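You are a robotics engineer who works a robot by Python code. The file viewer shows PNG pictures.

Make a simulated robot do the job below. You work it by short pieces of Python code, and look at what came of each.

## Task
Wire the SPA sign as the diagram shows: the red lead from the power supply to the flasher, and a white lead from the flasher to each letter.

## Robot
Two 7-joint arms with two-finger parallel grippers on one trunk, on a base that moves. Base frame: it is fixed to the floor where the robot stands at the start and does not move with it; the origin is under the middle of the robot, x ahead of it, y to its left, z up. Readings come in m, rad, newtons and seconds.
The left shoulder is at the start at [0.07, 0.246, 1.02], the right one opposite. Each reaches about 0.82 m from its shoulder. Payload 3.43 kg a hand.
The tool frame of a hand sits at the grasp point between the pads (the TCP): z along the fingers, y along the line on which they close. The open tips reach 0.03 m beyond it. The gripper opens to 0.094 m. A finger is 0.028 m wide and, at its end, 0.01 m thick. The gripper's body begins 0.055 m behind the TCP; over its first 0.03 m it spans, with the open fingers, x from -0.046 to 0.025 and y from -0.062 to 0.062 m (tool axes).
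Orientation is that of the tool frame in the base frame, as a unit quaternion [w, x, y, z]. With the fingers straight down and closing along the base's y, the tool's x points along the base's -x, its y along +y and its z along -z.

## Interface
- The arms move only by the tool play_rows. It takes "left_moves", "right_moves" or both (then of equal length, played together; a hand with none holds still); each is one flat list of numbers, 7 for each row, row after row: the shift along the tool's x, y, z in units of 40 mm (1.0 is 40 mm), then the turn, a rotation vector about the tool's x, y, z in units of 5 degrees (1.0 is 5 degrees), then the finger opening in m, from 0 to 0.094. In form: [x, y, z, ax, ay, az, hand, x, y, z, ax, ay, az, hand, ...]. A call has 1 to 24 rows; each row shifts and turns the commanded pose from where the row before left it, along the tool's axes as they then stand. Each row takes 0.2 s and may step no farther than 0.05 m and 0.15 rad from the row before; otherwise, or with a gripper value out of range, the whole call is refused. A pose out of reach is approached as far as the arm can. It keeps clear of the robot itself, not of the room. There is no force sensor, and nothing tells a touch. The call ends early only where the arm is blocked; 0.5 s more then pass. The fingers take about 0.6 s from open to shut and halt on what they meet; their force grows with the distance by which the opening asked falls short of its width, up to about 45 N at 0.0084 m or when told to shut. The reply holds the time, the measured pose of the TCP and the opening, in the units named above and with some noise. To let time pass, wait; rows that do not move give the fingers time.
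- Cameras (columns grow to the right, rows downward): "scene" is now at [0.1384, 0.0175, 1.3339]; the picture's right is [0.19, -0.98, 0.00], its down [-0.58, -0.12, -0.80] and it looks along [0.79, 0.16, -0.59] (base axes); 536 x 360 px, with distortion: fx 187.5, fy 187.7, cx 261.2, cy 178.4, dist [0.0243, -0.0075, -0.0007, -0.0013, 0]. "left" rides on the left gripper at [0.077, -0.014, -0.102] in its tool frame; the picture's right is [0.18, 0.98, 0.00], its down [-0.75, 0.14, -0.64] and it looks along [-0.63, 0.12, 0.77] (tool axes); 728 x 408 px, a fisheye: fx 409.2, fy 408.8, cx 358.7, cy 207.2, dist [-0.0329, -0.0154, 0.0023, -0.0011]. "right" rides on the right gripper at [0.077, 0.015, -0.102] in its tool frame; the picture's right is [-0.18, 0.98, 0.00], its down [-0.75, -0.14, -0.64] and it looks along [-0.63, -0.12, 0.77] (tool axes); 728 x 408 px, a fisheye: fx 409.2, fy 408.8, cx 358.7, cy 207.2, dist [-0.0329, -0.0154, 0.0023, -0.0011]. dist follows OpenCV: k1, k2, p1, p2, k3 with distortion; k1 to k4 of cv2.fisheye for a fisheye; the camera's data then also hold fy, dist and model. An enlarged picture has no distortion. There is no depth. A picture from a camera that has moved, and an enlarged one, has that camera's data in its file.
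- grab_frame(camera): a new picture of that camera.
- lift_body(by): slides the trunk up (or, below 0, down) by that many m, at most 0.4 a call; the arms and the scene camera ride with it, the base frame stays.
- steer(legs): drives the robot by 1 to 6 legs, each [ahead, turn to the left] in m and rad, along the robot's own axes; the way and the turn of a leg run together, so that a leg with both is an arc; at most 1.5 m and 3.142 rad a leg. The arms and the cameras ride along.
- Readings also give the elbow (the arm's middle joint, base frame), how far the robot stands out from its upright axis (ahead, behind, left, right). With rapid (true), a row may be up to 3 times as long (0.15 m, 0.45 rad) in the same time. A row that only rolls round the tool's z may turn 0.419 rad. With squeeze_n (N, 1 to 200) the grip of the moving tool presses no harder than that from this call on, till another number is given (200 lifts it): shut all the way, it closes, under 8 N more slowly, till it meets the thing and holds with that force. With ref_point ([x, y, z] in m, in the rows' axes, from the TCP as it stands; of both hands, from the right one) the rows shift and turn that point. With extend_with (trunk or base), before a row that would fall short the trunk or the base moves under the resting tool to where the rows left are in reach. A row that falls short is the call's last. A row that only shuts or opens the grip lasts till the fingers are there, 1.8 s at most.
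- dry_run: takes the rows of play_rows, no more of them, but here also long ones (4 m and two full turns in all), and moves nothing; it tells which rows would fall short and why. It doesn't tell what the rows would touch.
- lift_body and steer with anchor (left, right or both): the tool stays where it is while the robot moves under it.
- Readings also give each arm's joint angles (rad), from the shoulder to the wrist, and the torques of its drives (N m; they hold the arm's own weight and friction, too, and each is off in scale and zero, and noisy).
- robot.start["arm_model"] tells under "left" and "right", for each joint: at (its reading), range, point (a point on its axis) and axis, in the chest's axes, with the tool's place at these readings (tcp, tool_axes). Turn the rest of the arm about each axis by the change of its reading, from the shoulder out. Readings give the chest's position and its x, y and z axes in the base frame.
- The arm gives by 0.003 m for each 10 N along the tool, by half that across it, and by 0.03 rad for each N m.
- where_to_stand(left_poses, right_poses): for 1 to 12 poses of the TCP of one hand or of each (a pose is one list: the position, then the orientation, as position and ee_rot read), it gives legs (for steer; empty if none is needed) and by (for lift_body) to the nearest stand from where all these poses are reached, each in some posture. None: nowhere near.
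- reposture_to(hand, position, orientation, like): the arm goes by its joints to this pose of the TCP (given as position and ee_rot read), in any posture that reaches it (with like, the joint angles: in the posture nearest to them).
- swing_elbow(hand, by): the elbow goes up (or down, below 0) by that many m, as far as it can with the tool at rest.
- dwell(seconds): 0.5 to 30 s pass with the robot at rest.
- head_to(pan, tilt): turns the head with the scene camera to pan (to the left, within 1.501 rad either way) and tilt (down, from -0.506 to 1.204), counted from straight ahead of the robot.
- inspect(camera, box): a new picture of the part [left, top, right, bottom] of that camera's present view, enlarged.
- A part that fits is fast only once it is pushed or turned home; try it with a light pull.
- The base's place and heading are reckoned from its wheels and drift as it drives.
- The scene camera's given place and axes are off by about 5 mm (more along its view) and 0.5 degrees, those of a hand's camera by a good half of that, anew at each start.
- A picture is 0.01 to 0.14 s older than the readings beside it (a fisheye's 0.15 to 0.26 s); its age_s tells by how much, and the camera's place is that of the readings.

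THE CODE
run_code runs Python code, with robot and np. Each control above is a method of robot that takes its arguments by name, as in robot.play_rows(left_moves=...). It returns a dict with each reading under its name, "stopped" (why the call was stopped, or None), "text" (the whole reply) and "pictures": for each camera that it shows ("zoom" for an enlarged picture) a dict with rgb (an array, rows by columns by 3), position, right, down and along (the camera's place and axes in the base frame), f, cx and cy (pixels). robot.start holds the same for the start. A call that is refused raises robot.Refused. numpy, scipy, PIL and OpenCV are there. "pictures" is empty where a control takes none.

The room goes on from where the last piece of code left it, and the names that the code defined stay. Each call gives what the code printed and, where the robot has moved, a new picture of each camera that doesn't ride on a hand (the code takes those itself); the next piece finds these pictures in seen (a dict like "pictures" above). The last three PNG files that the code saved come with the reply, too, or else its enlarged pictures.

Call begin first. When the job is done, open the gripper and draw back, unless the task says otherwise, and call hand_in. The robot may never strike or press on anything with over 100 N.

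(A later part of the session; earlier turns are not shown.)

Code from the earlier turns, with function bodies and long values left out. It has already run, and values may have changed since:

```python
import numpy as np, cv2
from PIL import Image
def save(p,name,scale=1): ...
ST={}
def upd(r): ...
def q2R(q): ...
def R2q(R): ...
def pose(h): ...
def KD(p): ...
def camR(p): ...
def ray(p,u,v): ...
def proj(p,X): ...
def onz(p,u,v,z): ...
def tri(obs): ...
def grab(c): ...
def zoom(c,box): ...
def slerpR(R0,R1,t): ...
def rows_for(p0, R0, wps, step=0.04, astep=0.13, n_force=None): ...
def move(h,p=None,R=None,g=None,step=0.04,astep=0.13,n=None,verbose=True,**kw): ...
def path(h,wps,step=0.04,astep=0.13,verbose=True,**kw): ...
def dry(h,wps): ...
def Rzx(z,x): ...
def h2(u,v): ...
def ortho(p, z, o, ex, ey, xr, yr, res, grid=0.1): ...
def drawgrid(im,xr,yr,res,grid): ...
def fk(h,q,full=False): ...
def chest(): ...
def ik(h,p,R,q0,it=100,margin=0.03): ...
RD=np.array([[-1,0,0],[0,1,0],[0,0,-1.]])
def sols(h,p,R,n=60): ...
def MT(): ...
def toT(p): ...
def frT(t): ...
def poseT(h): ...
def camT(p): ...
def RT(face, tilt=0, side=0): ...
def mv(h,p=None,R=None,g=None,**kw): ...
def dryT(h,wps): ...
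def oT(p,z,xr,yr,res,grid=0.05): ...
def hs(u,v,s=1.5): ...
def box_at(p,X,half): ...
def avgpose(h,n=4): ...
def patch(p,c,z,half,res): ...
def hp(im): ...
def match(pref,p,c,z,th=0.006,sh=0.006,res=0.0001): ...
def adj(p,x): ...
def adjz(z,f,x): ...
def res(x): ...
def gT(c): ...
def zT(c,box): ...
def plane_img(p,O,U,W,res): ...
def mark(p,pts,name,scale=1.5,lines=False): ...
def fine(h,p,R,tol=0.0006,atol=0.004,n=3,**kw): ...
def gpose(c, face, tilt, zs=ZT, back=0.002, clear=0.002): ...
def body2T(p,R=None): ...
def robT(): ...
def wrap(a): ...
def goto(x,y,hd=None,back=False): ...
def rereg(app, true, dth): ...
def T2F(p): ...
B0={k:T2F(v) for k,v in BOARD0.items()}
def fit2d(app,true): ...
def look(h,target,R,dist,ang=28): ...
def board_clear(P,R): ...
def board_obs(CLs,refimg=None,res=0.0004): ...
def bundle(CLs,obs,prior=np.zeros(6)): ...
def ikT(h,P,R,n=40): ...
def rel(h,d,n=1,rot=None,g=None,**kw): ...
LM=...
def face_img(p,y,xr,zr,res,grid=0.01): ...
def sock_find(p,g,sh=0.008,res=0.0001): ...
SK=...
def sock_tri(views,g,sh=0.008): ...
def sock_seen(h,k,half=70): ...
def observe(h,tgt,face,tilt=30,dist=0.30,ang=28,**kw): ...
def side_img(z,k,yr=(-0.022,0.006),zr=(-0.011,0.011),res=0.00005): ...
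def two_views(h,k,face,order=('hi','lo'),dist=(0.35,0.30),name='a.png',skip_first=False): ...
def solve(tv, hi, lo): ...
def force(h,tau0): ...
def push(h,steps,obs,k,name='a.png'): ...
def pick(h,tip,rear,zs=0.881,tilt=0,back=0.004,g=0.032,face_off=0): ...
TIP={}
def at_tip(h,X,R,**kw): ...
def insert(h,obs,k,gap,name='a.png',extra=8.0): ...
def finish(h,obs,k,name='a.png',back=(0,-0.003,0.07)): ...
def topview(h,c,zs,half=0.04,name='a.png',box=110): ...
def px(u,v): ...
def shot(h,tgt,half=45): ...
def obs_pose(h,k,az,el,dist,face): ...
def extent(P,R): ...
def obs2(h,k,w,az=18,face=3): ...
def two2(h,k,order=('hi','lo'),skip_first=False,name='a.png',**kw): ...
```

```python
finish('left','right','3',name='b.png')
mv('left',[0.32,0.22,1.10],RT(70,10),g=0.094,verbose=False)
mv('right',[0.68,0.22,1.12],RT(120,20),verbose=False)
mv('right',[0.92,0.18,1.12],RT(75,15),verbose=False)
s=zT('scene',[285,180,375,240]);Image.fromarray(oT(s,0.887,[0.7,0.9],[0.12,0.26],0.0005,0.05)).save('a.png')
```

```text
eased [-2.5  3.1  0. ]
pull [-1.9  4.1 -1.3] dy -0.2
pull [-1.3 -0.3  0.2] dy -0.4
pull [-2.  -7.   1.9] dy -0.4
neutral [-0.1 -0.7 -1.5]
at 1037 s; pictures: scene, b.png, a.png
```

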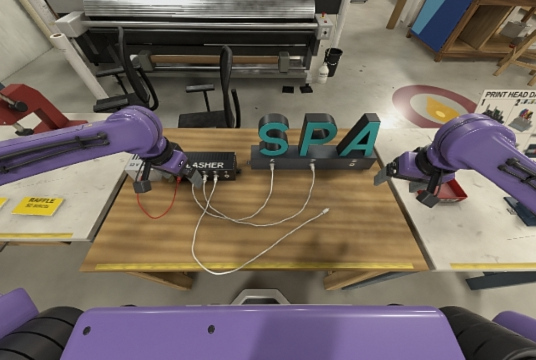

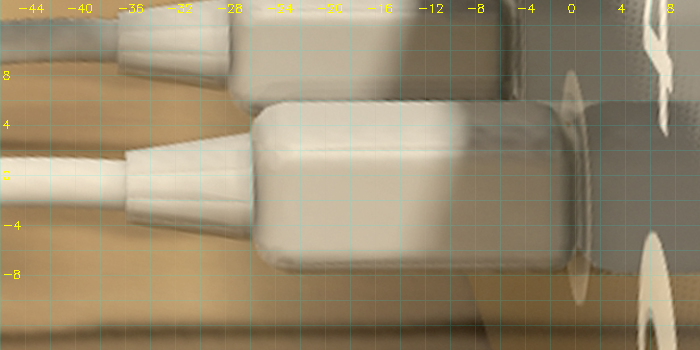

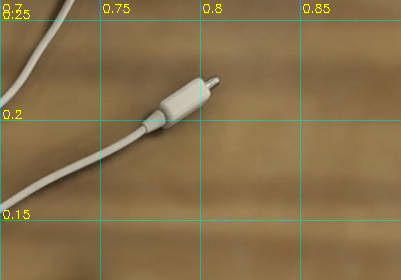

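```python
P,R=gpose([0.792,0.208],37,17,zs=0.881,back=0.008)
print(dryT('right',[(P+[-0.012,-0.009,0.055],R),(P,R)]))
mv('right',P+[-0.012,-0.009,0.055],R,g=0.035);upd(robot.dwell(seconds=1))
f,z=topview('right',[0.792,0.208],0.881)
```

```text
every row is in reach
right T [0.7708 0.187  0.9681] err [ 0.0038 -0.0022 -0.0009] aerr 0.01 w 0.0346 q [ 1.7   0.96  1.13  2.21 -1.42 -1.74  2.78] []
{'xr': [0.75, 0.83], 'yr': [0.17, 0.25], 'res': 0.0001428571428571428}
at 1040 s; pictures: scene, a.png
```

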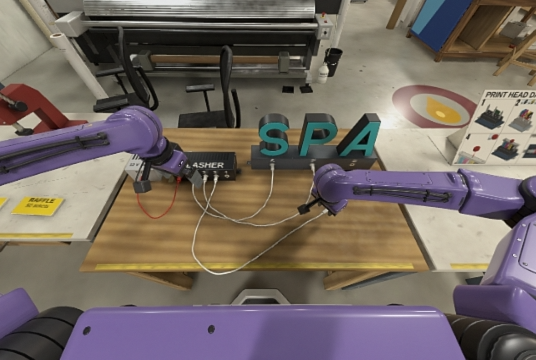

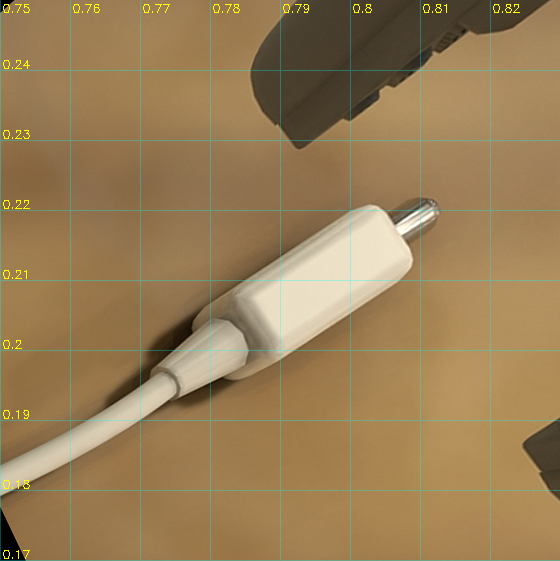

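```python
pick('right',px(436,204),px(166,383),tilt=17,back=0.0075);TIP['right'][0]+=0.002
p,R=poseT('right');mv('right',p+[0,0,0.035],R,step=0.02,verbose=False)
at_tip('right',[0.98,0.27,0.92],RT(25,17),step=0.015,verbose=False)
at_tip('right',[1.10,0.325,0.93],RT(15,17),step=0.015)
at_tip('right',[1.02,0.345,0.925],RT(55,17),step=0.015,verbose=False)
SK['A']=np.array([0.9385,0.4082,0.9172])
at_tip('right',SK['A']+[0.01,-0.04,0.003],RT(90,17),step=0.015,verbose=False)
at_tip('right',SK['A']+[-0.001,-0.018,-0.001],RT(90,17),step=0.015,verbose=False)
at_tip('right',SK['A']+[-0.001,-0.006,-0.001],RT(90,17),n=4)
p,R=poseT('right');print(dryT('right',[(p+[0,0.035,0],R)]))
OD={'hi':(43,0.42),'lo':(16,0.33)}
def obs2(h,k,w,az=18,face=3):
    P,R=obs_pose(h,k,az,*OD[w],face);mv(h,P,R,g=0.08,verbose=False)
mv('left',[0.62,0.27,1.14],RT(20,25),g=0.08,verbose=False)
for w in OD:
    P,R=obs_pose('left','A',18,*OD[w],5);print(P,extent(P,R),dryT('left',[(P,R)]))
```

```text
right T [0.781  0.1984 0.9143] err [ 0.0006 -0.0014  0.0003] aerr 0.005 w 0.0315 q [ 1.6   0.93  1.09  2.11 -1.56 -1.62  2.77] []
width 0.0106 tip in tool [-0.0294  0.      0.0364] face 33.5429040323569
right T [1.0651 0.3166 0.9553] err [ 0.0007  0.0011 -0.0015] aerr 0.01 w 0.0106 q [ 1.71  1.15  1.1   1.4  -1.33 -1.48  2.04] []
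right T [0.9361 0.3663 0.9424] err [-0.0014  0.001  -0.0006] aerr 0.011 w 0.0106 q [ 1.68  1.05  1.11  1.5  -1.35 -1.1   0.79] []
every row is in reach
[0.7632 0.3276 1.1559] (array([0.622, 0.258, 1.123]), array([0.796, 0.393, 1.227])) every row is in reach
[0.7624 0.3252 1.0194] (array([0.622, 0.255, 0.983]), array([0.801, 0.39 , 1.088])) every row is in reach
at 1057 s; pictures: scene
```

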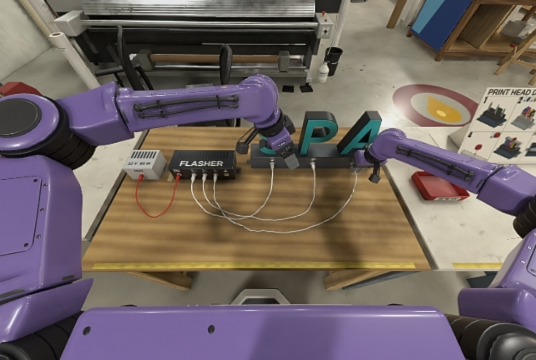

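```python
tv=two2('left','A',az=18,face=5)
```

```text
hi {'kz': -0.991, 'ky': 0.36}
lo {'kz': -0.307, 'ky': 0.355}
at 1061 s; pictures: scene, a.png
```

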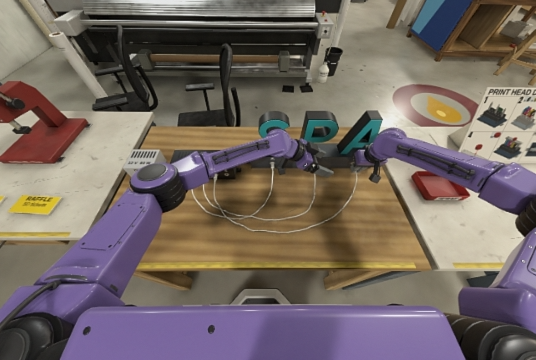

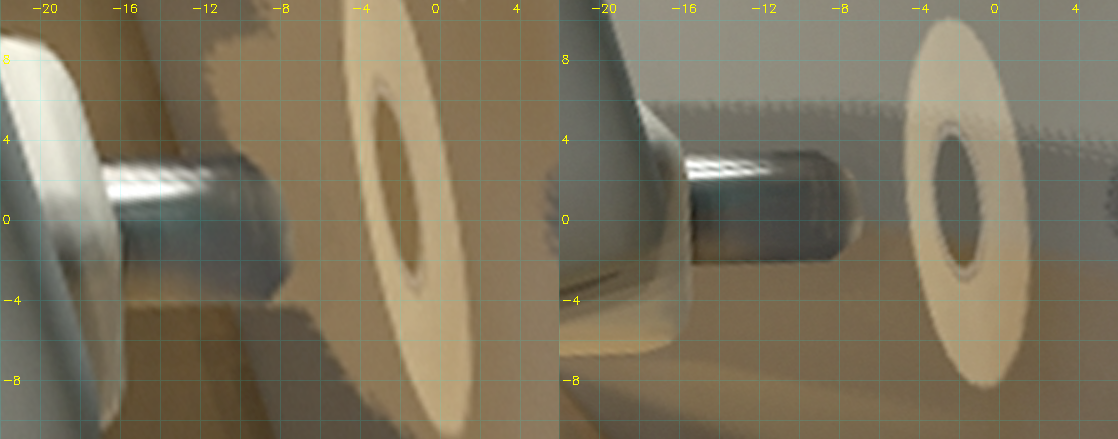

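```python
rel('right',[0.0026,0.0037,0.0004],n=3,rot=[-0.026,0,0])
tv=two2('left','A',order=('lo','hi'),skip_first=True,az=18,face=5)
```

```text
lo {'kz': -0.307, 'ky': 0.355}
hi {'kz': -0.982, 'ky': 0.365}
at 1066 s; pictures: scene, a.png
```

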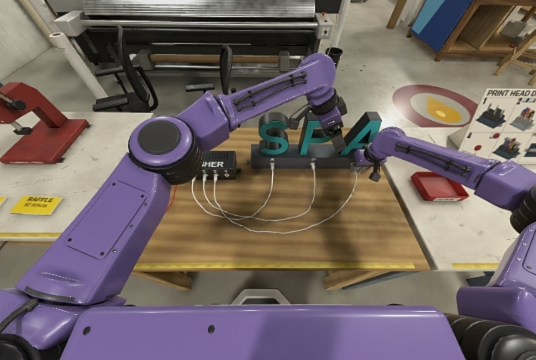

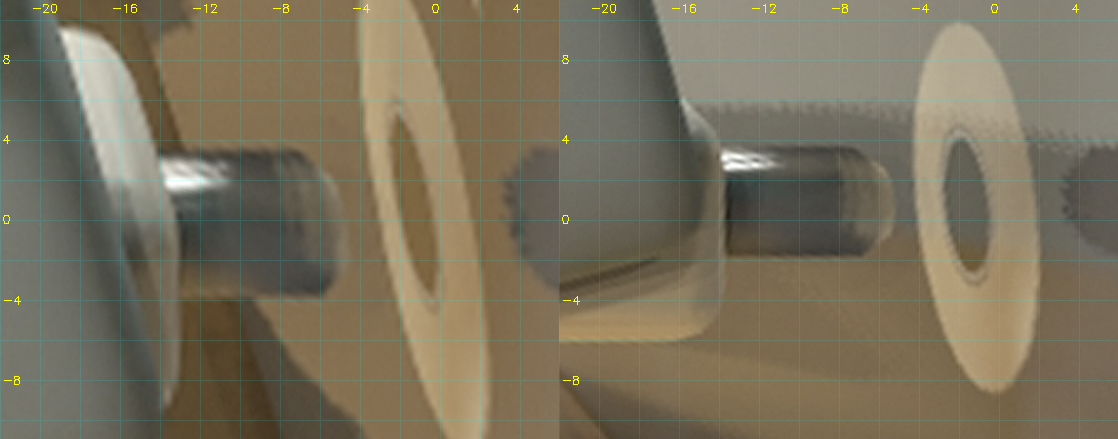

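```python
rel('right',[0.0015,0.002,-0.0006],n=3)
tv=two2('left','A',order=('hi','lo'),skip_first=True,az=18,face=5)
```

```text
hi {'kz': -0.982, 'ky': 0.364}
lo {'kz': -0.312, 'ky': 0.364}
at 1070 s; pictures: scene, a.png
```

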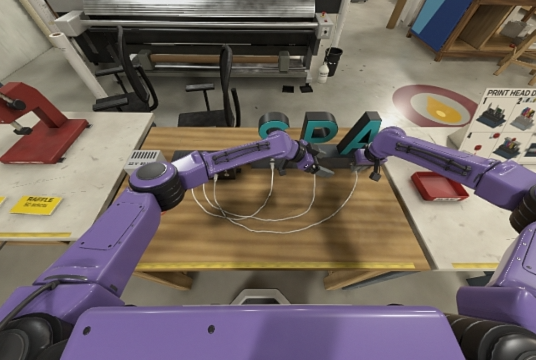

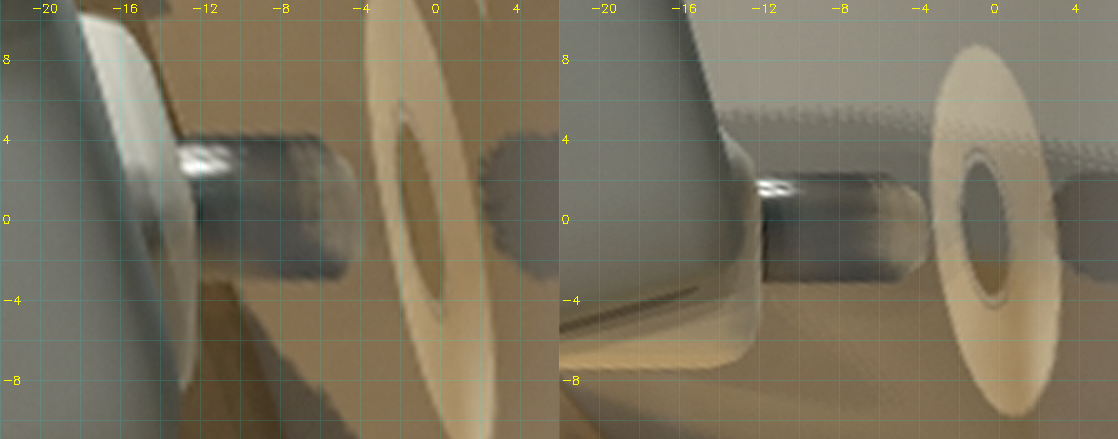

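```python
obs2('left','A','lo',az=13,face=0)
insert('right','left','A',2.9,extra=9)
```

```text
cmd 4.4 moved [-1.9  3.6 -0.5] F [-0.3  1.3 -0.2]
cmd 6.9 moved [-2.8  6.5  0.3] F [0.3 2.2 0.7]
cmd 9.9 moved [-1.6  6.8 -0.5] F [0.9 5.  1.2]
cmd 12.9 moved [-1.3  8.1  0.4] F [2.6 9.3 2.4]
cmd 15.4 moved [-2.2 12.2 -0.5] F [1.8 7.4 1.9]
cmd 17.9 moved [-2.7 13.   0. ] F [2.  7.4 3.9]
cmd 20.4 moved [-2.7 13.2  0.1] F [ 2.4 11.7  4.9]
cmd 21.4 moved [-2.7 13.2  0.1] F [ 2.  14.7  4.2]
at 1078 s; pictures: scene, a.png
```

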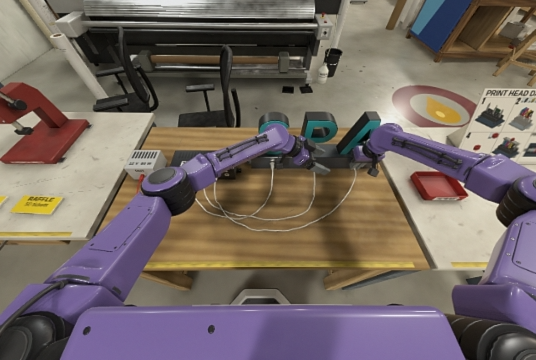

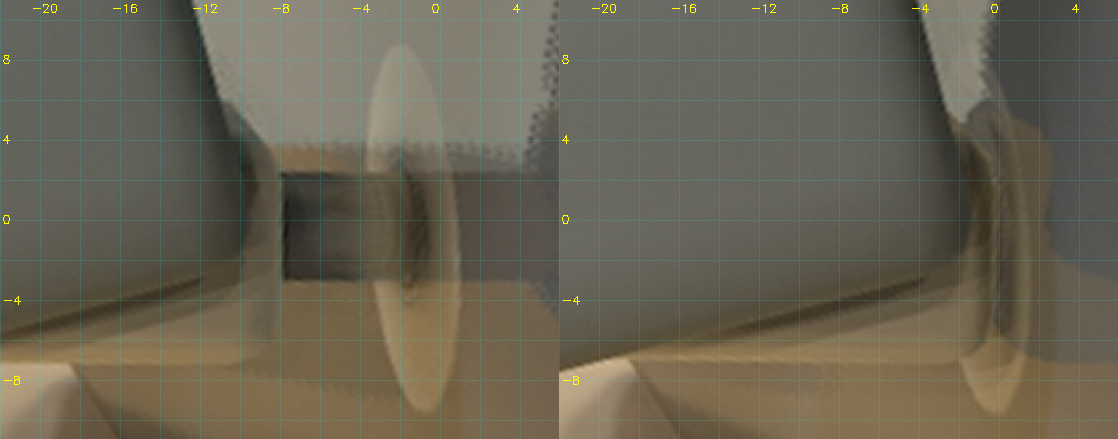

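```python
finish('right','left','A',name='b.png',back=(0,-0.022,0.07))
mv('right',[1.0,0.14,1.15],RT(90,10),g=0.094,verbose=False)
mv('left',[0.50,0.24,1.14],RT(40,20),verbose=False)
mv('left',[0.08,0.14,1.2],RT(90,5),g=0.094,verbose=False)
def cable_map(name='a.png',foot=None):
    s=zT('scene',[110,110,410,310]);xr=[-0.02,1.1];yr=[-0.04,0.5];res=0.001
    im=oT(s,0.883,xr,yr,res,0.1)
    for ft,col in [([B0[k][:2] for k in('NR','NL','BL','BR')],(0,255,0))]+([(foot,(255,0,255))] if foot is not None else []):
        pts=np.array([[(x-xr[0])/res,(yr[1]-y)/res] for x,y in ft]).round().astype(np.int32);cv2.polylines(im,[pts],True,col,1)
    Image.fromarray(im).save(name);return s
s=cable_map()
```

```text
eased [0.7 1.6 3.1]
pull [ 1.  -0.8  3.9] dy -0.3
pull [ 1.3 -2.7  4.1] dy -0.4
pull [ 1.3 -4.8  3.3] dy -0.4
neutral [ 0.8 -0.6 -0.4]
at 1090 s; pictures: scene, b.png, a.png
```

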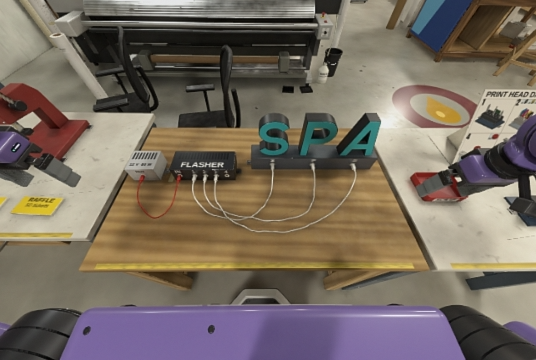

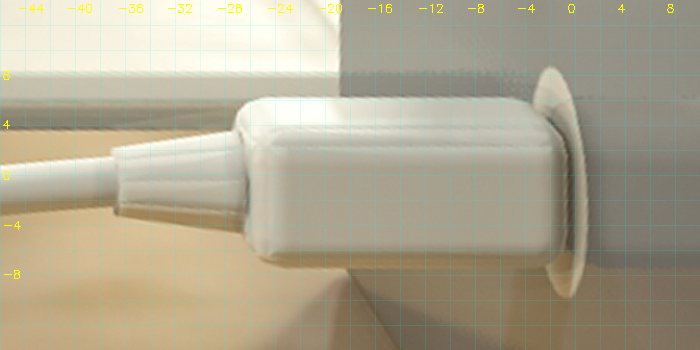

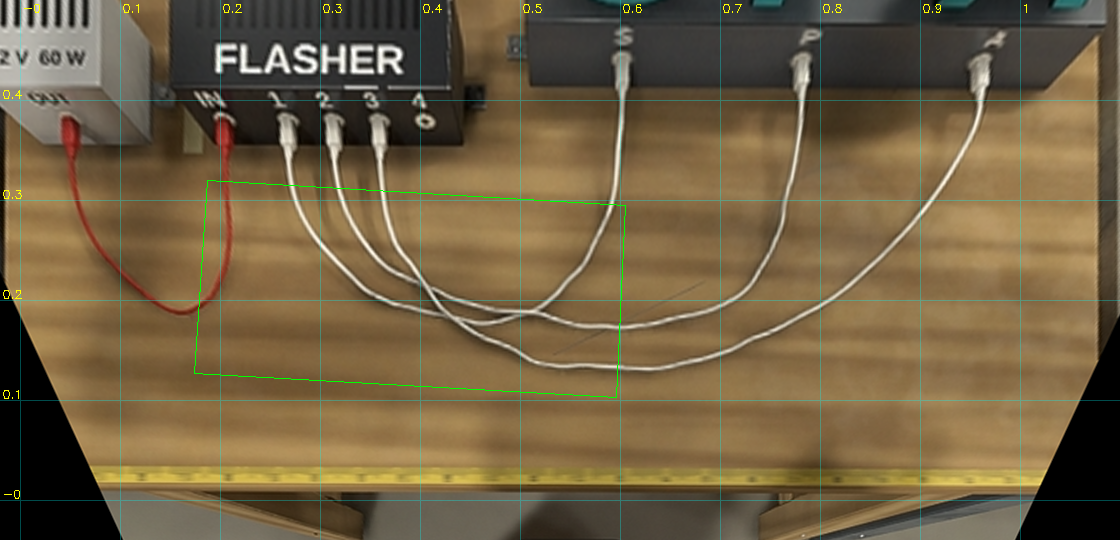

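```python
mv('right',[0.70,0.14,1.05],RT(100,5),g=0.0,verbose=False)
mv('right',[0.45,0.10,0.95],RT(100,0),verbose=False)
mv('right',[0.45,0.10,0.916],RT(100,0),n=4);upd(robot.dwell(seconds=0.8))
tau0=np.array(ST['right_joint torques']);p0=poseT('right')[0]
for i in range(8):
    p=rel('right',[0,0,-0.001]);upd(robot.dwell(seconds=0.5));F=force('right',tau0);print(i+1,poseT('right')[0],F.round(1))
    if F[2]<-6: break
```

```text
right T [0.4493 0.0997 0.9166] err [-0.0007 -0.0003  0.0006] aerr 0.001 w 0.0 q [ 1.59 -0.04  1.18  1.72 -1.22 -1.4   1.99] []
1 [0.4498 0.0993 0.9152] [1.6 0.  1.3]
2 [0.4488 0.101  0.9132] [-0.1 -0.1 -0.5]
3 [0.4488 0.1011 0.9132] [ 0.1  0.  -0.2]
4 [0.4507 0.0999 0.9116] [-0.2  0.  -0.5]
5 [0.4499 0.1003 0.909 ] [-0.  -0.1 -1. ]
6 [0.4499 0.1003 0.909 ] [-0.5  0.1 -1.5]
7 [0.4499 0.1003 0.909 ] [-1.9  0.1 -4.1]
8 [0.4499 0.1003 0.909 ] [-2.3 -0.1 -6.7]
at 1104 s; pictures: scene
```

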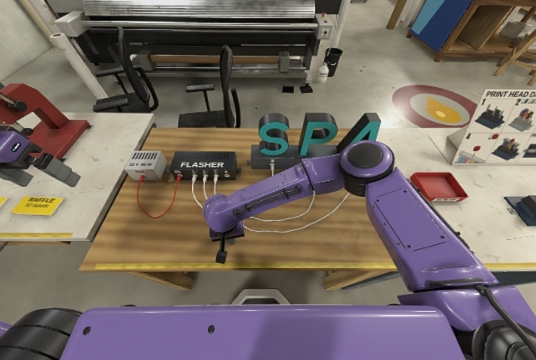

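```python
rel('right',[0,0,0.0033])
for d,n in [([0,0.08,0],8),([0.005,0.06,0],6),([0.02,0.04,0],5)]:
    p=rel('right',d,n=n);print(p)
s1=zT('scene',[150,130,370,277]);f=gT('right')
for d,n in [([0.07,0.012,0],7),([0.07,0.0,0],7)]:
    p=rel('right',d,n=n);print(p)
rel('right',[-0.004,-0.006,0.07],n=5)
mv('right',[0.95,0.16,1.12],RT(90,10),verbose=False)
foot=np.array([[0.187,0.283],[0.605,0.276],[0.602,0.082],[0.184,0.089]])
s=cable_map(foot=foot);save(s1,'b.png',1.3)
```

```text
[0.4495 0.1804 0.9103]
[0.4542 0.2376 0.9099]
[0.4751 0.2791 0.9109]
[0.5435 0.2908 0.9101]
[0.6143 0.2917 0.9101]
at 1117 s; pictures: scene, a.png, b.png
```

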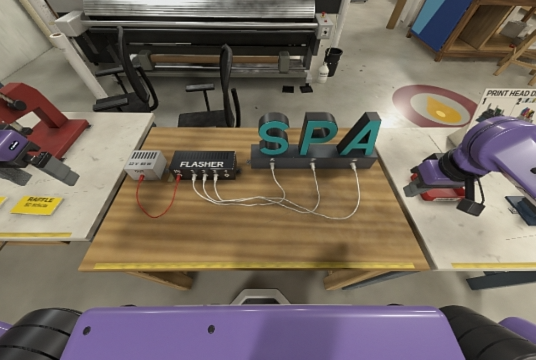

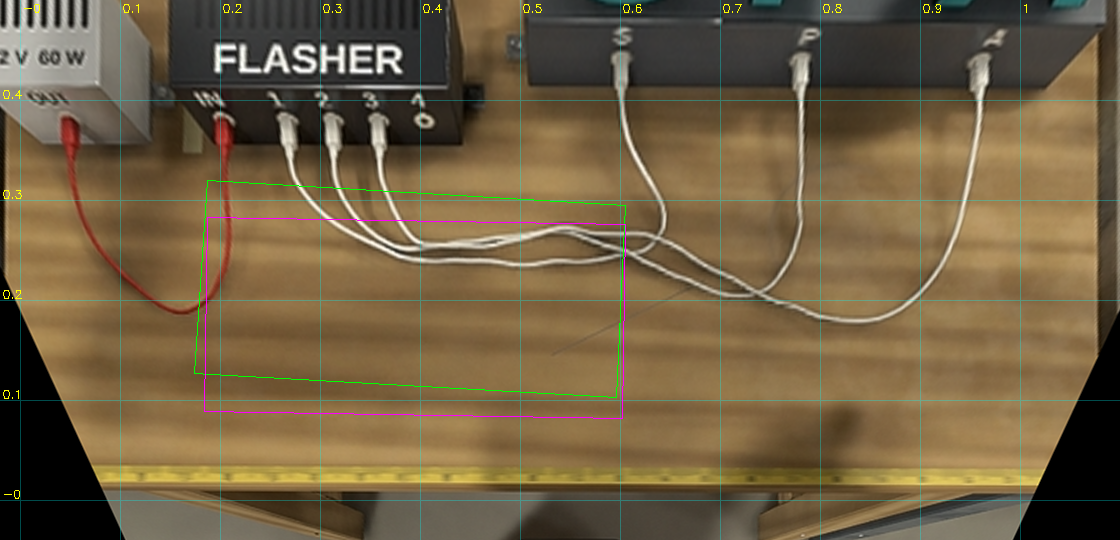

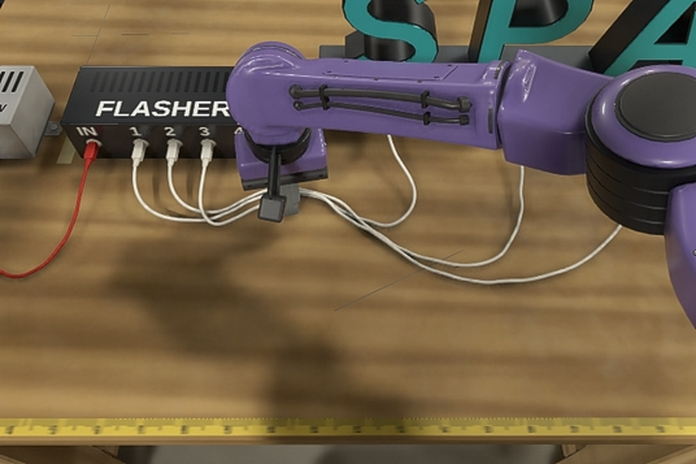

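```python
mv('left',[0.25,0.18,1.02],RT(80,0),g=0.0,verbose=False)
mv('left',[0.25,0.195,0.93],RT(70,0),verbose=False)
mv('left',[0.25,0.195,0.9115],RT(70,0),n=4)
for d,n in [([-0.06,0.01,0],6),([-0.06,0.012,0],6)]:
    p=rel('left',d,n=n);print(p)
rel('left',[0.005,-0.003,0.08],n=5)
P,R=body2T([0.40,0.32,1.25],RD);mv('left',P,R,g=0.094,verbose=False)
s=cable_map(foot=foot)
```

```text
left T [0.2487 0.1958 0.9122] err [-0.0013  0.0008  0.0007] aerr 0.006 w 0.0002 q [ 1.94  1.13  0.72  2.03 -1.31 -1.23  0.85] []
[0.1888 0.2044 0.9138]
[0.1287 0.2169 0.9134]
at 1130 s; pictures: scene, a.png
```

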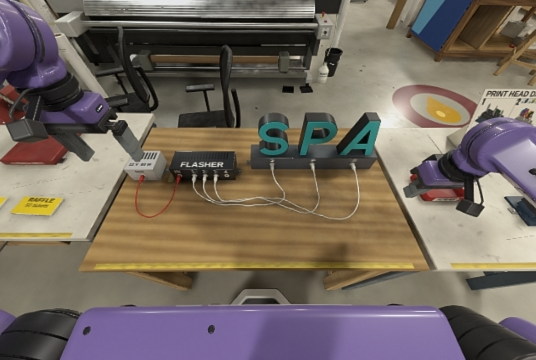

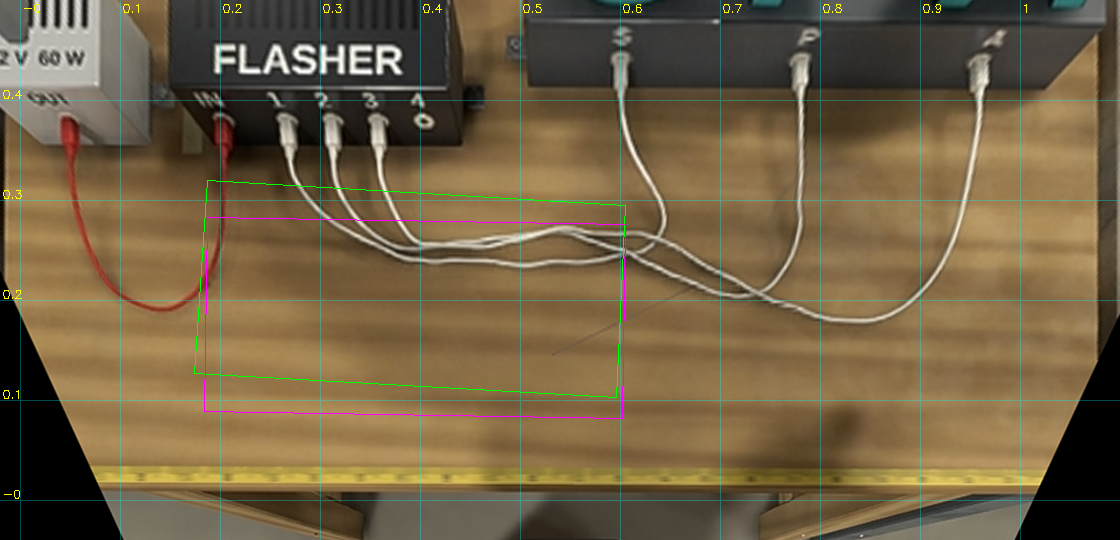

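```python
import inspect as _i
print(robT()); print(poseT('left')); print(poseT('right'))
print(B0); print(LM); print(SK)
```

```text
[ 0.5503 -0.2287 89.6869]
(array([0.2359, 0.1739, 1.2515]), array([[ 0.0009, -1.    , -0.0064],
       [-1.    , -0.0009,  0.0062],
       [-0.0062,  0.0064, -1.    ]]))
(array([0.9499, 0.1581, 1.1155]), array([[-0.0008, -1.    , -0.0021],
       [-0.9848,  0.0004,  0.1739],
       [-0.1739,  0.0022, -0.9848]]))
{'TL': array([0.6017, 0.255 , 1.1443]), 'TR': array([0.1839, 0.2787, 1.1422]), 'NL': array([0.605, 0.295, 0.883]), 'NR': array([0.1875, 0.3205, 0.883 ]), 'BR': array([0.1736, 0.1275, 0.883 ]), 'BL': array([0.596 , 0.1035, 0.883 ])}
{'l3L': array([0.217, 0.074, 0.886]), 'l3R': array([0.828, 0.066, 0.886]), 'flL': array([0.1995, 0.3535, 0.954 ]), 'flR': array([0.4447, 0.3495, 0.954 ]), 'psL': array([0.0285, 0.354 , 0.954 ])}
{'OUT': array([0.0815, 0.3515, 0.916 ]), 'IN': array([0.2255, 0.3515, 0.9163]), '1': array([0.2856, 0.351 , 0.9169]), '2': array([0.3282, 0.351 , 0.9169]), '3': array([0.3706, 0.3507, 0.917 ]), '4': array([0.4131, 0.3503, 0.917 ]), 'S': array([0.6   , 0.4095, 0.9178]), 'P': array([0.769 , 0.408 , 0.9175]), 'A': array([0.9385, 0.4082, 0.9172])}
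at 1130 s; pictures: none, as the robot has not moved
```

```python
s=gT('scene');save(s,'a.png',2)
s2=cable_map('b.png',foot)
print(ST.keys())
```

```text
dict_keys(['stopped', 'time', 'left_position', 'left_ee_rot', 'left_gripper_width', 'left_joint angles', 'left_joint torques', 'left_elbow', 'right_position', 'right_ee_rot', 'right_gripper_width', 'right_joint angles', 'right_joint torques', 'right_elbow', 'trunk travel left (down, up)', 'robot x, y, heading', 'stands out', 'chest position', 'chest axes', 'head pan, tilt', 'taken', 'left hand out of reach, approached as far as the arm can', '2.23 times; it has an f, cx and cy of its own', "left joints allow a turn about the tool's z of", '2.76 times; it has an f, cx and cy of its own', '5.34 times; it has an f, cx and cy of its own', "right joints allow a turn about the tool's z of", '3.56 times; it has an f, cx and cy of its own', '2.05 times; it has an f, cx and cy of its own', '2.06 times; it has an f, cx and cy of its own', 'right hand out of reach, approached as far as the arm can', '1.42 times; it has an f, cx and cy of its own', '3.85 times; it has an f, cx and cy of its own', '2.43 times; it has an f, cx and cy of its own', '2.92 times; it has an f, cx and cy of its own', '2.99 times; it has an f, cx and cy of its own', '2.70 times; it has an f, cx and cy of its own', '2.15 times; it has an f, cx and cy of its own', '2.00 times; it has an f, cx and cy of its own', '1.80 times; it has an f, cx and cy of its own', '1.52 times; it has an f, cx and cy of its own', '1.51 times; it has an f, cx and cy of its own', '1.50 times; it has an f, cx and cy of its own', '2.56 times; it has an f, cx and cy of its own', '3.87 times; it has an f, cx and cy of its own', '3.88 times; it has an f, cx and cy of its own', '1.86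 times; it has an f, cx and cy of its own', '1.76 times; it has an f, cx and cy of its own', '1.75 times; it has an f, cx and cy of its own', '1.77 times; it has an f, cx and cy of its own', '5.00 times; it has an f, cx and cy of its own', '6.19 times; it has an f, cx and cy of its own', '2.96 times; it has an f, cx and cy of its own', '1.87 times; it has an f, cx and cy of its own', '2.57 times; it has an f, cx and cy of its own', '2.45 times; it has an f, cx and cy of its own', '6.64 times; it has an f, cx and cy of its own', '4.30 times; it has an f, cx and cy of its own', '6.50 times; it has an f, cx and cy of its own', '2.91 times; it has an f, cx and cy of its own', '2.94 times; it has an f, cx and cy of its own', '6.51 times; it has an f, cx and cy of its own', '4.49 times; it has an f, cx and cy of its own', '2.89 times; it has an f, cx and cy of its own', '2.08 times; it has an f, cx and cy of its own', '6.49 times; it has an f, cx and cy of its own', '2.90 times; it has an f, cx and cy of its own', '1.81 times; it has an f, cx and cy of its own', '5.97 times; it has an f, cx and cy of its own', '6.36 times; it has an f, cx and cy of its own', '3.43 times; it has an f, cx and cy of its own', '3.44 times; it has an f, cx and cy of its own', '4.40 times; it has an f, cx and cy of its own', '4.36 times; it has an f, cx and cy of its own', '6.56 times; it has an f, cx and cy of its own', '6.37 times; it has an f, cx and cy of its own', '2.44 times; it has an f, cx and cy of its own'])
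at 1130 s; pictures: a.png, b.png
```

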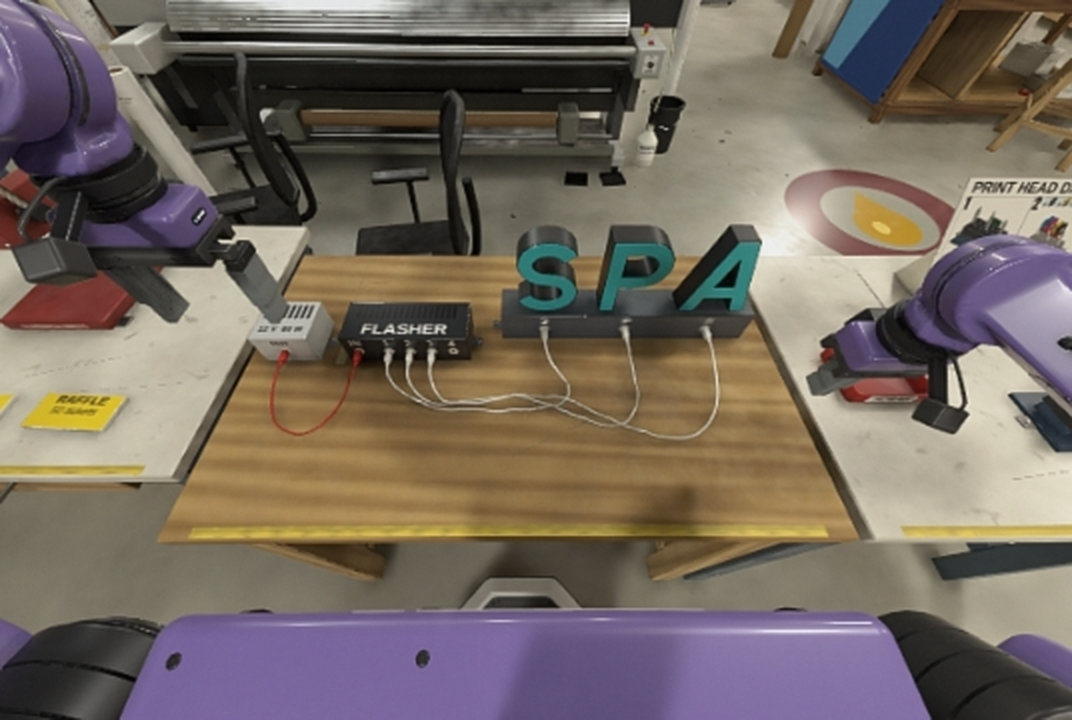

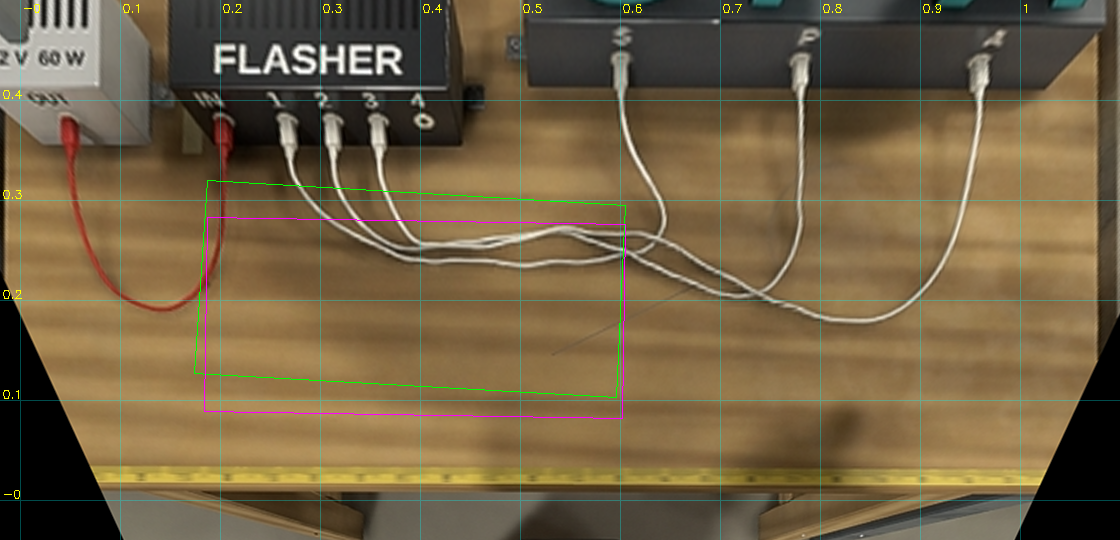

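```python
P,R=body2T([0.38,-0.33,1.25],RD)
mv('right',poseT('right')[0]+[0,0,0.13],g=0.0)
mv('right',P,R,g=0.06)
P,R=body2T([0.36,0.33,1.25],RD);mv('left',P,R)
r=upd(robot.steer(legs=[[-0.33,0]]));print(r['stopped'],robT(),ST['stands out'])
r=upd(robot.head_to(pan=0.9,tilt=0.6))
s=gT('scene');save(s,'a.png',2)
```

```text
right T [0.9496 0.1586 1.2475] err [-0.0002  0.0005  0.002 ] aerr None w 0.0 q [ 2.26  1.55  1.48  2.05 -0.35 -2.52  1.54] []
right T [0.8843 0.1486 1.2501] err [ 0.0019 -0.0009  0.0001] aerr 0.008 w 0.0604 q [ 2.3   1.35  1.41  2.05 -0.08 -2.62  1.85] []
left T [0.2209 0.1328 1.2505] err [-0.0013 -0.0003  0.0005] aerr 0.002 w 0.0942 q [ 2.79  1.37  0.92  2.12 -0.12 -2.49  1.73] []
None [ 0.5458 -0.5602 89.8014] [0.43, 0.272, 0.597, 0.591]
at 1138 s; pictures: scene, a.png
```

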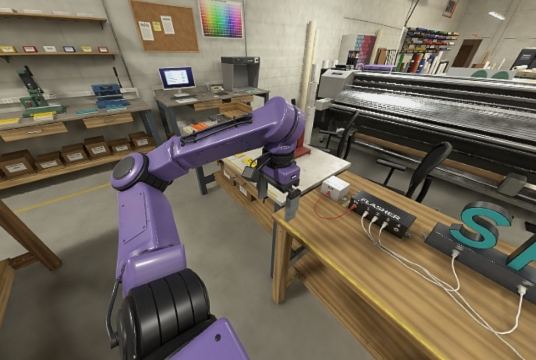

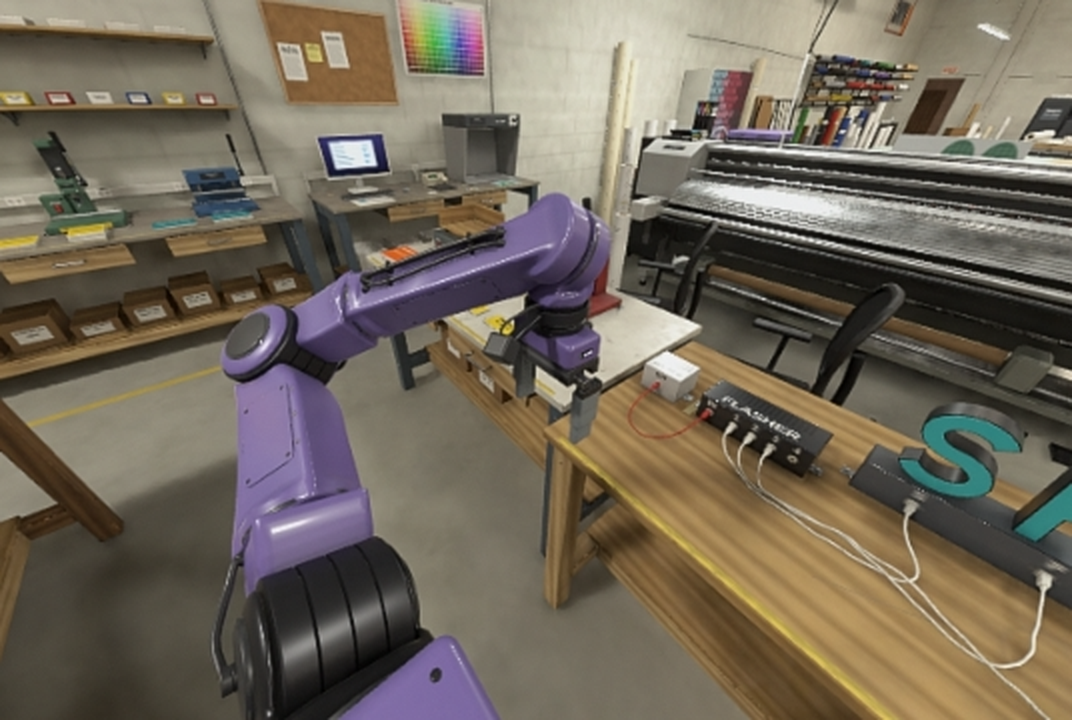

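```python
print(ST['left_elbow'],ST['right_elbow'])
r=upd(robot.steer(legs=[[0,float(np.pi/2)]]));print(r['stopped'],robT(),ST['stands out'])
r=upd(robot.head_to(pan=0.9,tilt=0.55))
s=gT('scene');save(s,'a.png',2)
```

```text
[2.1292, 0.4616, 1.311] [1.5141, 1.3087, 1.298]
None [  0.5481  -0.5606 178.2661] [0.432, 0.272, 0.596, 0.591]
at 1144 s; pictures: scene, a.png
```

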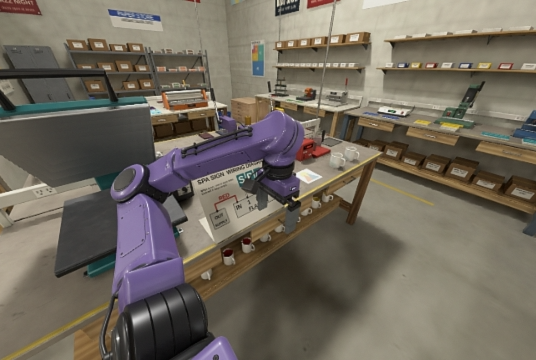

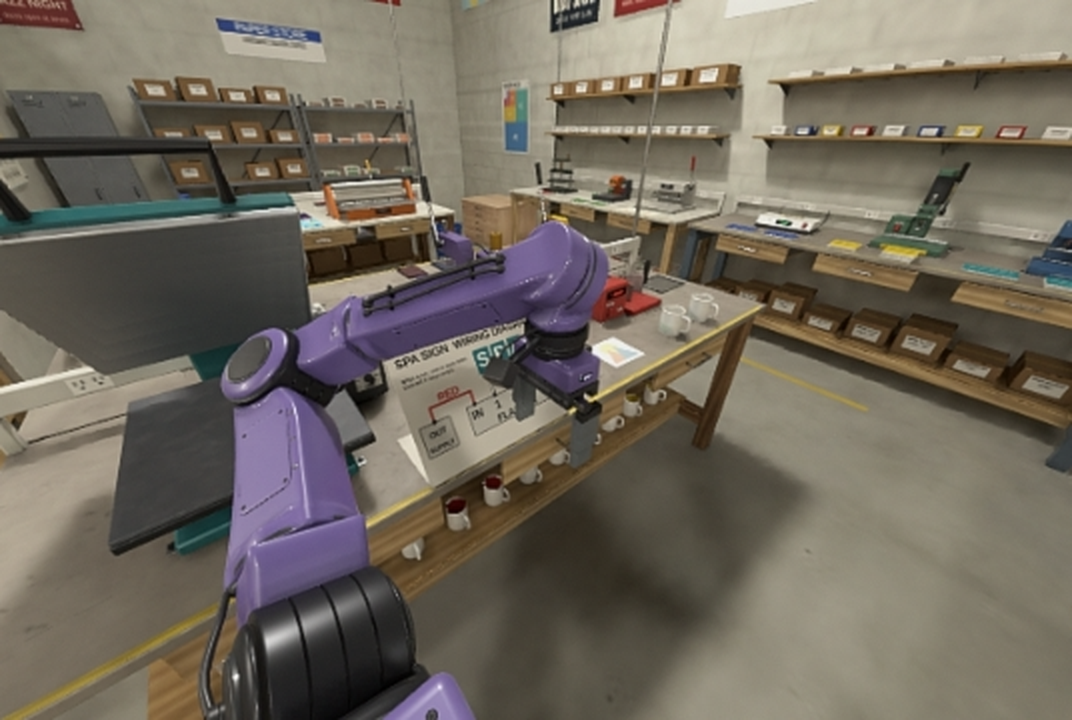

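```python
for n,(u,v) in dict(frontleft=(432,486),rearleft=(397,438),edge1=(760,305),edge2=(0,695),edge3=(380,523)).items():
    print(n,onz(s,*h2(u,v),0.882))
print('TL',onz(s,*h2(388,357),1.143))
```

```text
frontleft [ 0.2253 -1.1929  0.882 ]
rearleft [ 0.2199 -1.387   0.882 ]
edge1 [-1.382  -1.1385  0.882 ]
edge2 [ 0.8605 -1.26    0.882 ]
edge3 [ 0.3489 -1.1788  0.882 ]
TL [ 0.2121 -1.3432  1.143 ]
at 1144 s; pictures: none, as the robot has not moved
```

```python
goto(0.10,-0.56,268)
r=upd(robot.head_to(pan=0.0,tilt=0.65))
s=gT('scene');save(s,'a.png',2)
```

```text
goto None [  0.0866  -0.5606 265.413 ]
at 1152 s; pictures: scene, a.png
```

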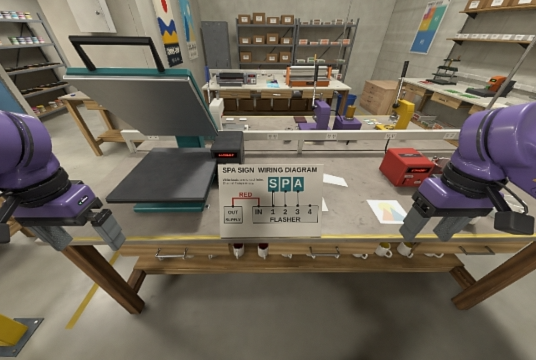

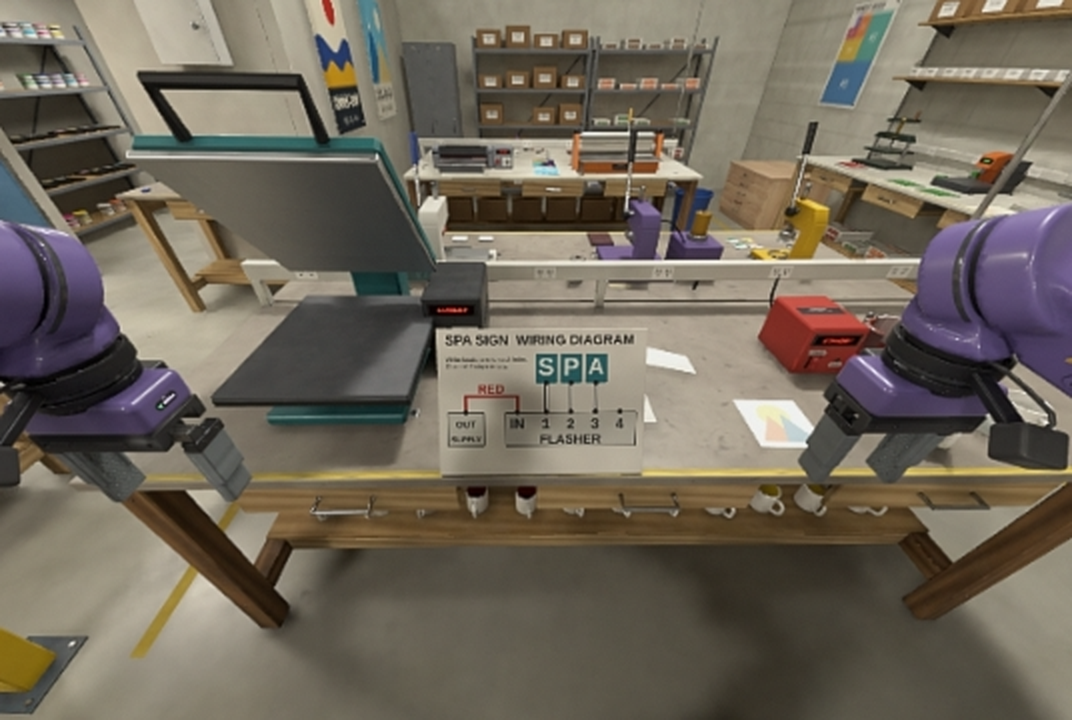

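```python
z=zT('scene',[205,155,335,243]);save(z,'a.png',2);print(z['rgb'].shape)
```

```text
(357, 536, 3)
at 1152 s; pictures: a.png
```

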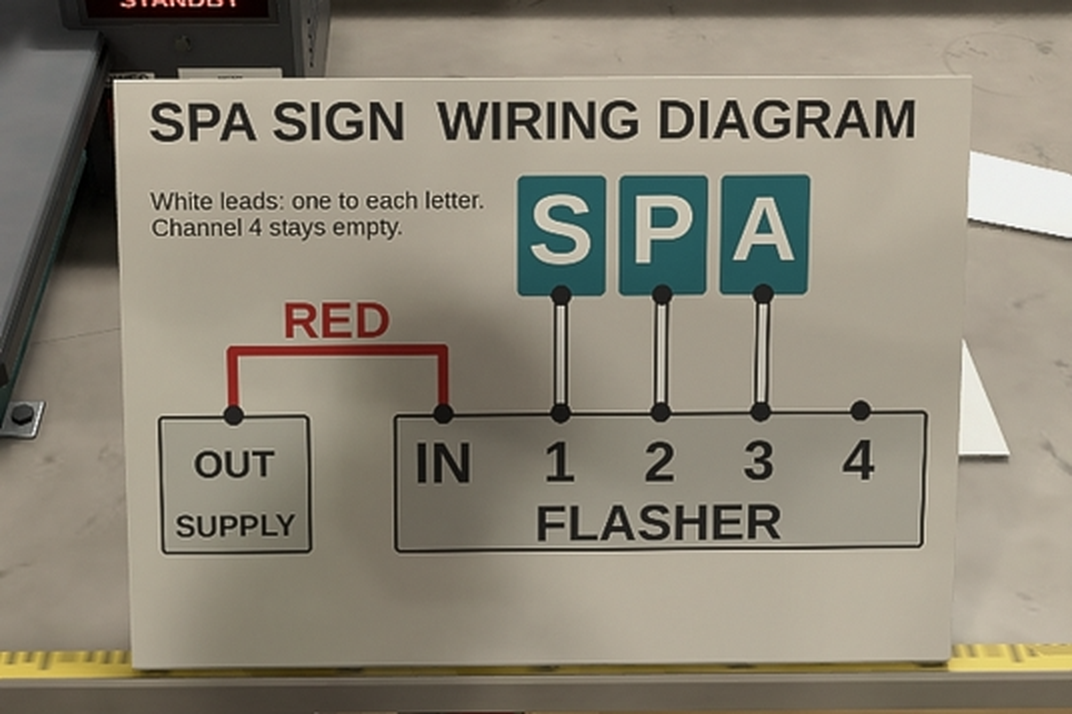

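```python
a=onz(z,*h2(114,80),1.143);b=onz(z,*h2(971,76),1.143);c=onz(z,*h2(133,666),0.884);d=onz(z,*h2(949,660),0.884)
print(a,b,np.linalg.norm(a-b),c,d,np.linalg.norm(c-d))
print('yaw',np.degrees(np.arctan2(*(a-b)[[1,0]])),np.degrees(np.arctan2(*(c-d)[[1,0]])))
print((a+b)/2,(c+d)/2,robT())
```

```text
[ 0.1965 -1.3421  1.143 ] [-0.2251 -1.3121  1.143 ] 0.4226062422255536 [ 0.2069 -1.1889  0.884 ] [-0.213  -1.1591  0.884 ] 0.4208967499591081
yaw -4.074133937925578 -4.068603105083161
[-0.0143 -1.3271  1.143 ] [-0.0031 -1.174   0.884 ] [  0.0866  -0.5606 265.413 ]
at 1152 s; pictures: none, as the robot has not moved
```

```python
r=upd(robot.steer(legs=[[0.27,0]]));print(r['stopped'],robT(),ST['chest position'])
r=upd(robot.head_to(pan=0.0,tilt=0.8))
s=gT('scene')
uv=proj(s,np.array([a,b,c,d]));print(uv)
box=[int(uv[:,0].min()-20),int(uv[:,1].min()-20),int(uv[:,0].max()+20),int(uv[:,1].max()+20)]
z=zT('scene',box);mark(z,[a,b,c,d],'a.png',2);print(proj(z,np.array([a,b,c,d]))*2+0.5)
```

```text
None [  0.0658  -0.8294 265.1838] [2.4215, 0.7123, 1.243]
[[199.4826 184.1132]
 [345.6638 182.4763]
 [207.8706 272.1437]
 [335.6158 270.0278]]
[[136.2528 122.4553]
 [942.5949 113.5033]
 [183.9154 605.6651]
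 [886.1093 594.3499]]
at 1155 s; pictures: scene, a.png
```

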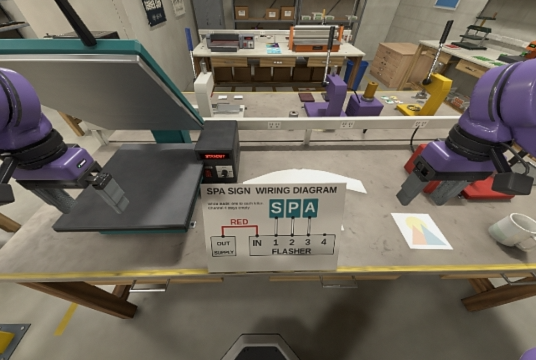

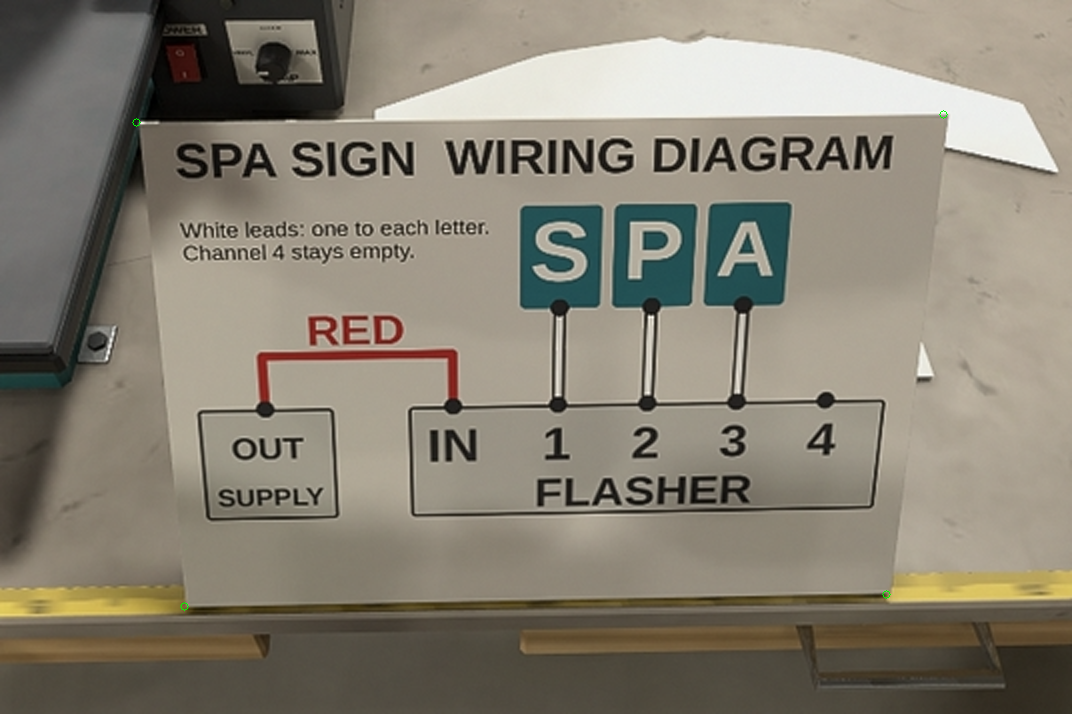

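```python
a=onz(z,*h2(139,123),1.143);b=onz(z,*h2(948,114),1.143);print(a,b,np.linalg.norm(a-b))
E=(a+b)/2;yaw=np.degrees(np.arctan2(*(a-b)[[1,0]]));print(E,yaw)
Rg=RT(yaw,0,30);print(Rg)
print(poseT('right'),ST['right_joint angles'])
pre=E-0.10*Rg[:,2]
print(pre)
print(dryT('right',[(pre+[0,0,0.05],Rg),(pre,Rg),(E+0.006*Rg[:,2],Rg)]))
```

```text
[ 0.195  -1.3416  1.143 ] [-0.2277 -1.3115  1.143 ] 0.423815039758609
[-0.0164 -1.3265  1.143 ] -4.072798795687208
[[-0.9975  0.0615  0.0355]
 [ 0.071   0.8638  0.4987]
 [ 0.      0.5    -0.866 ]]
(array([-0.2998, -1.1772,  1.2516]), array([[ 0.0864,  0.9962, -0.0068],
       [ 0.9963, -0.0863,  0.0046],
       [ 0.004 , -0.0072, -1.    ]])) [2.304, 1.354, 1.401, 2.054, -0.086, -2.615, 1.848]
[-0.0199 -1.3764  1.2296]
right hand would fall short: row 5, 6 (row 5: joint 6 at its end (1 is at the shoulder); short by 0.04 m and 0.175 rad; another posture of the arm reaches the last pose; with extend_with the robot looks for a place from which the rows are in reach)
at 1155 s; pictures: scene
```

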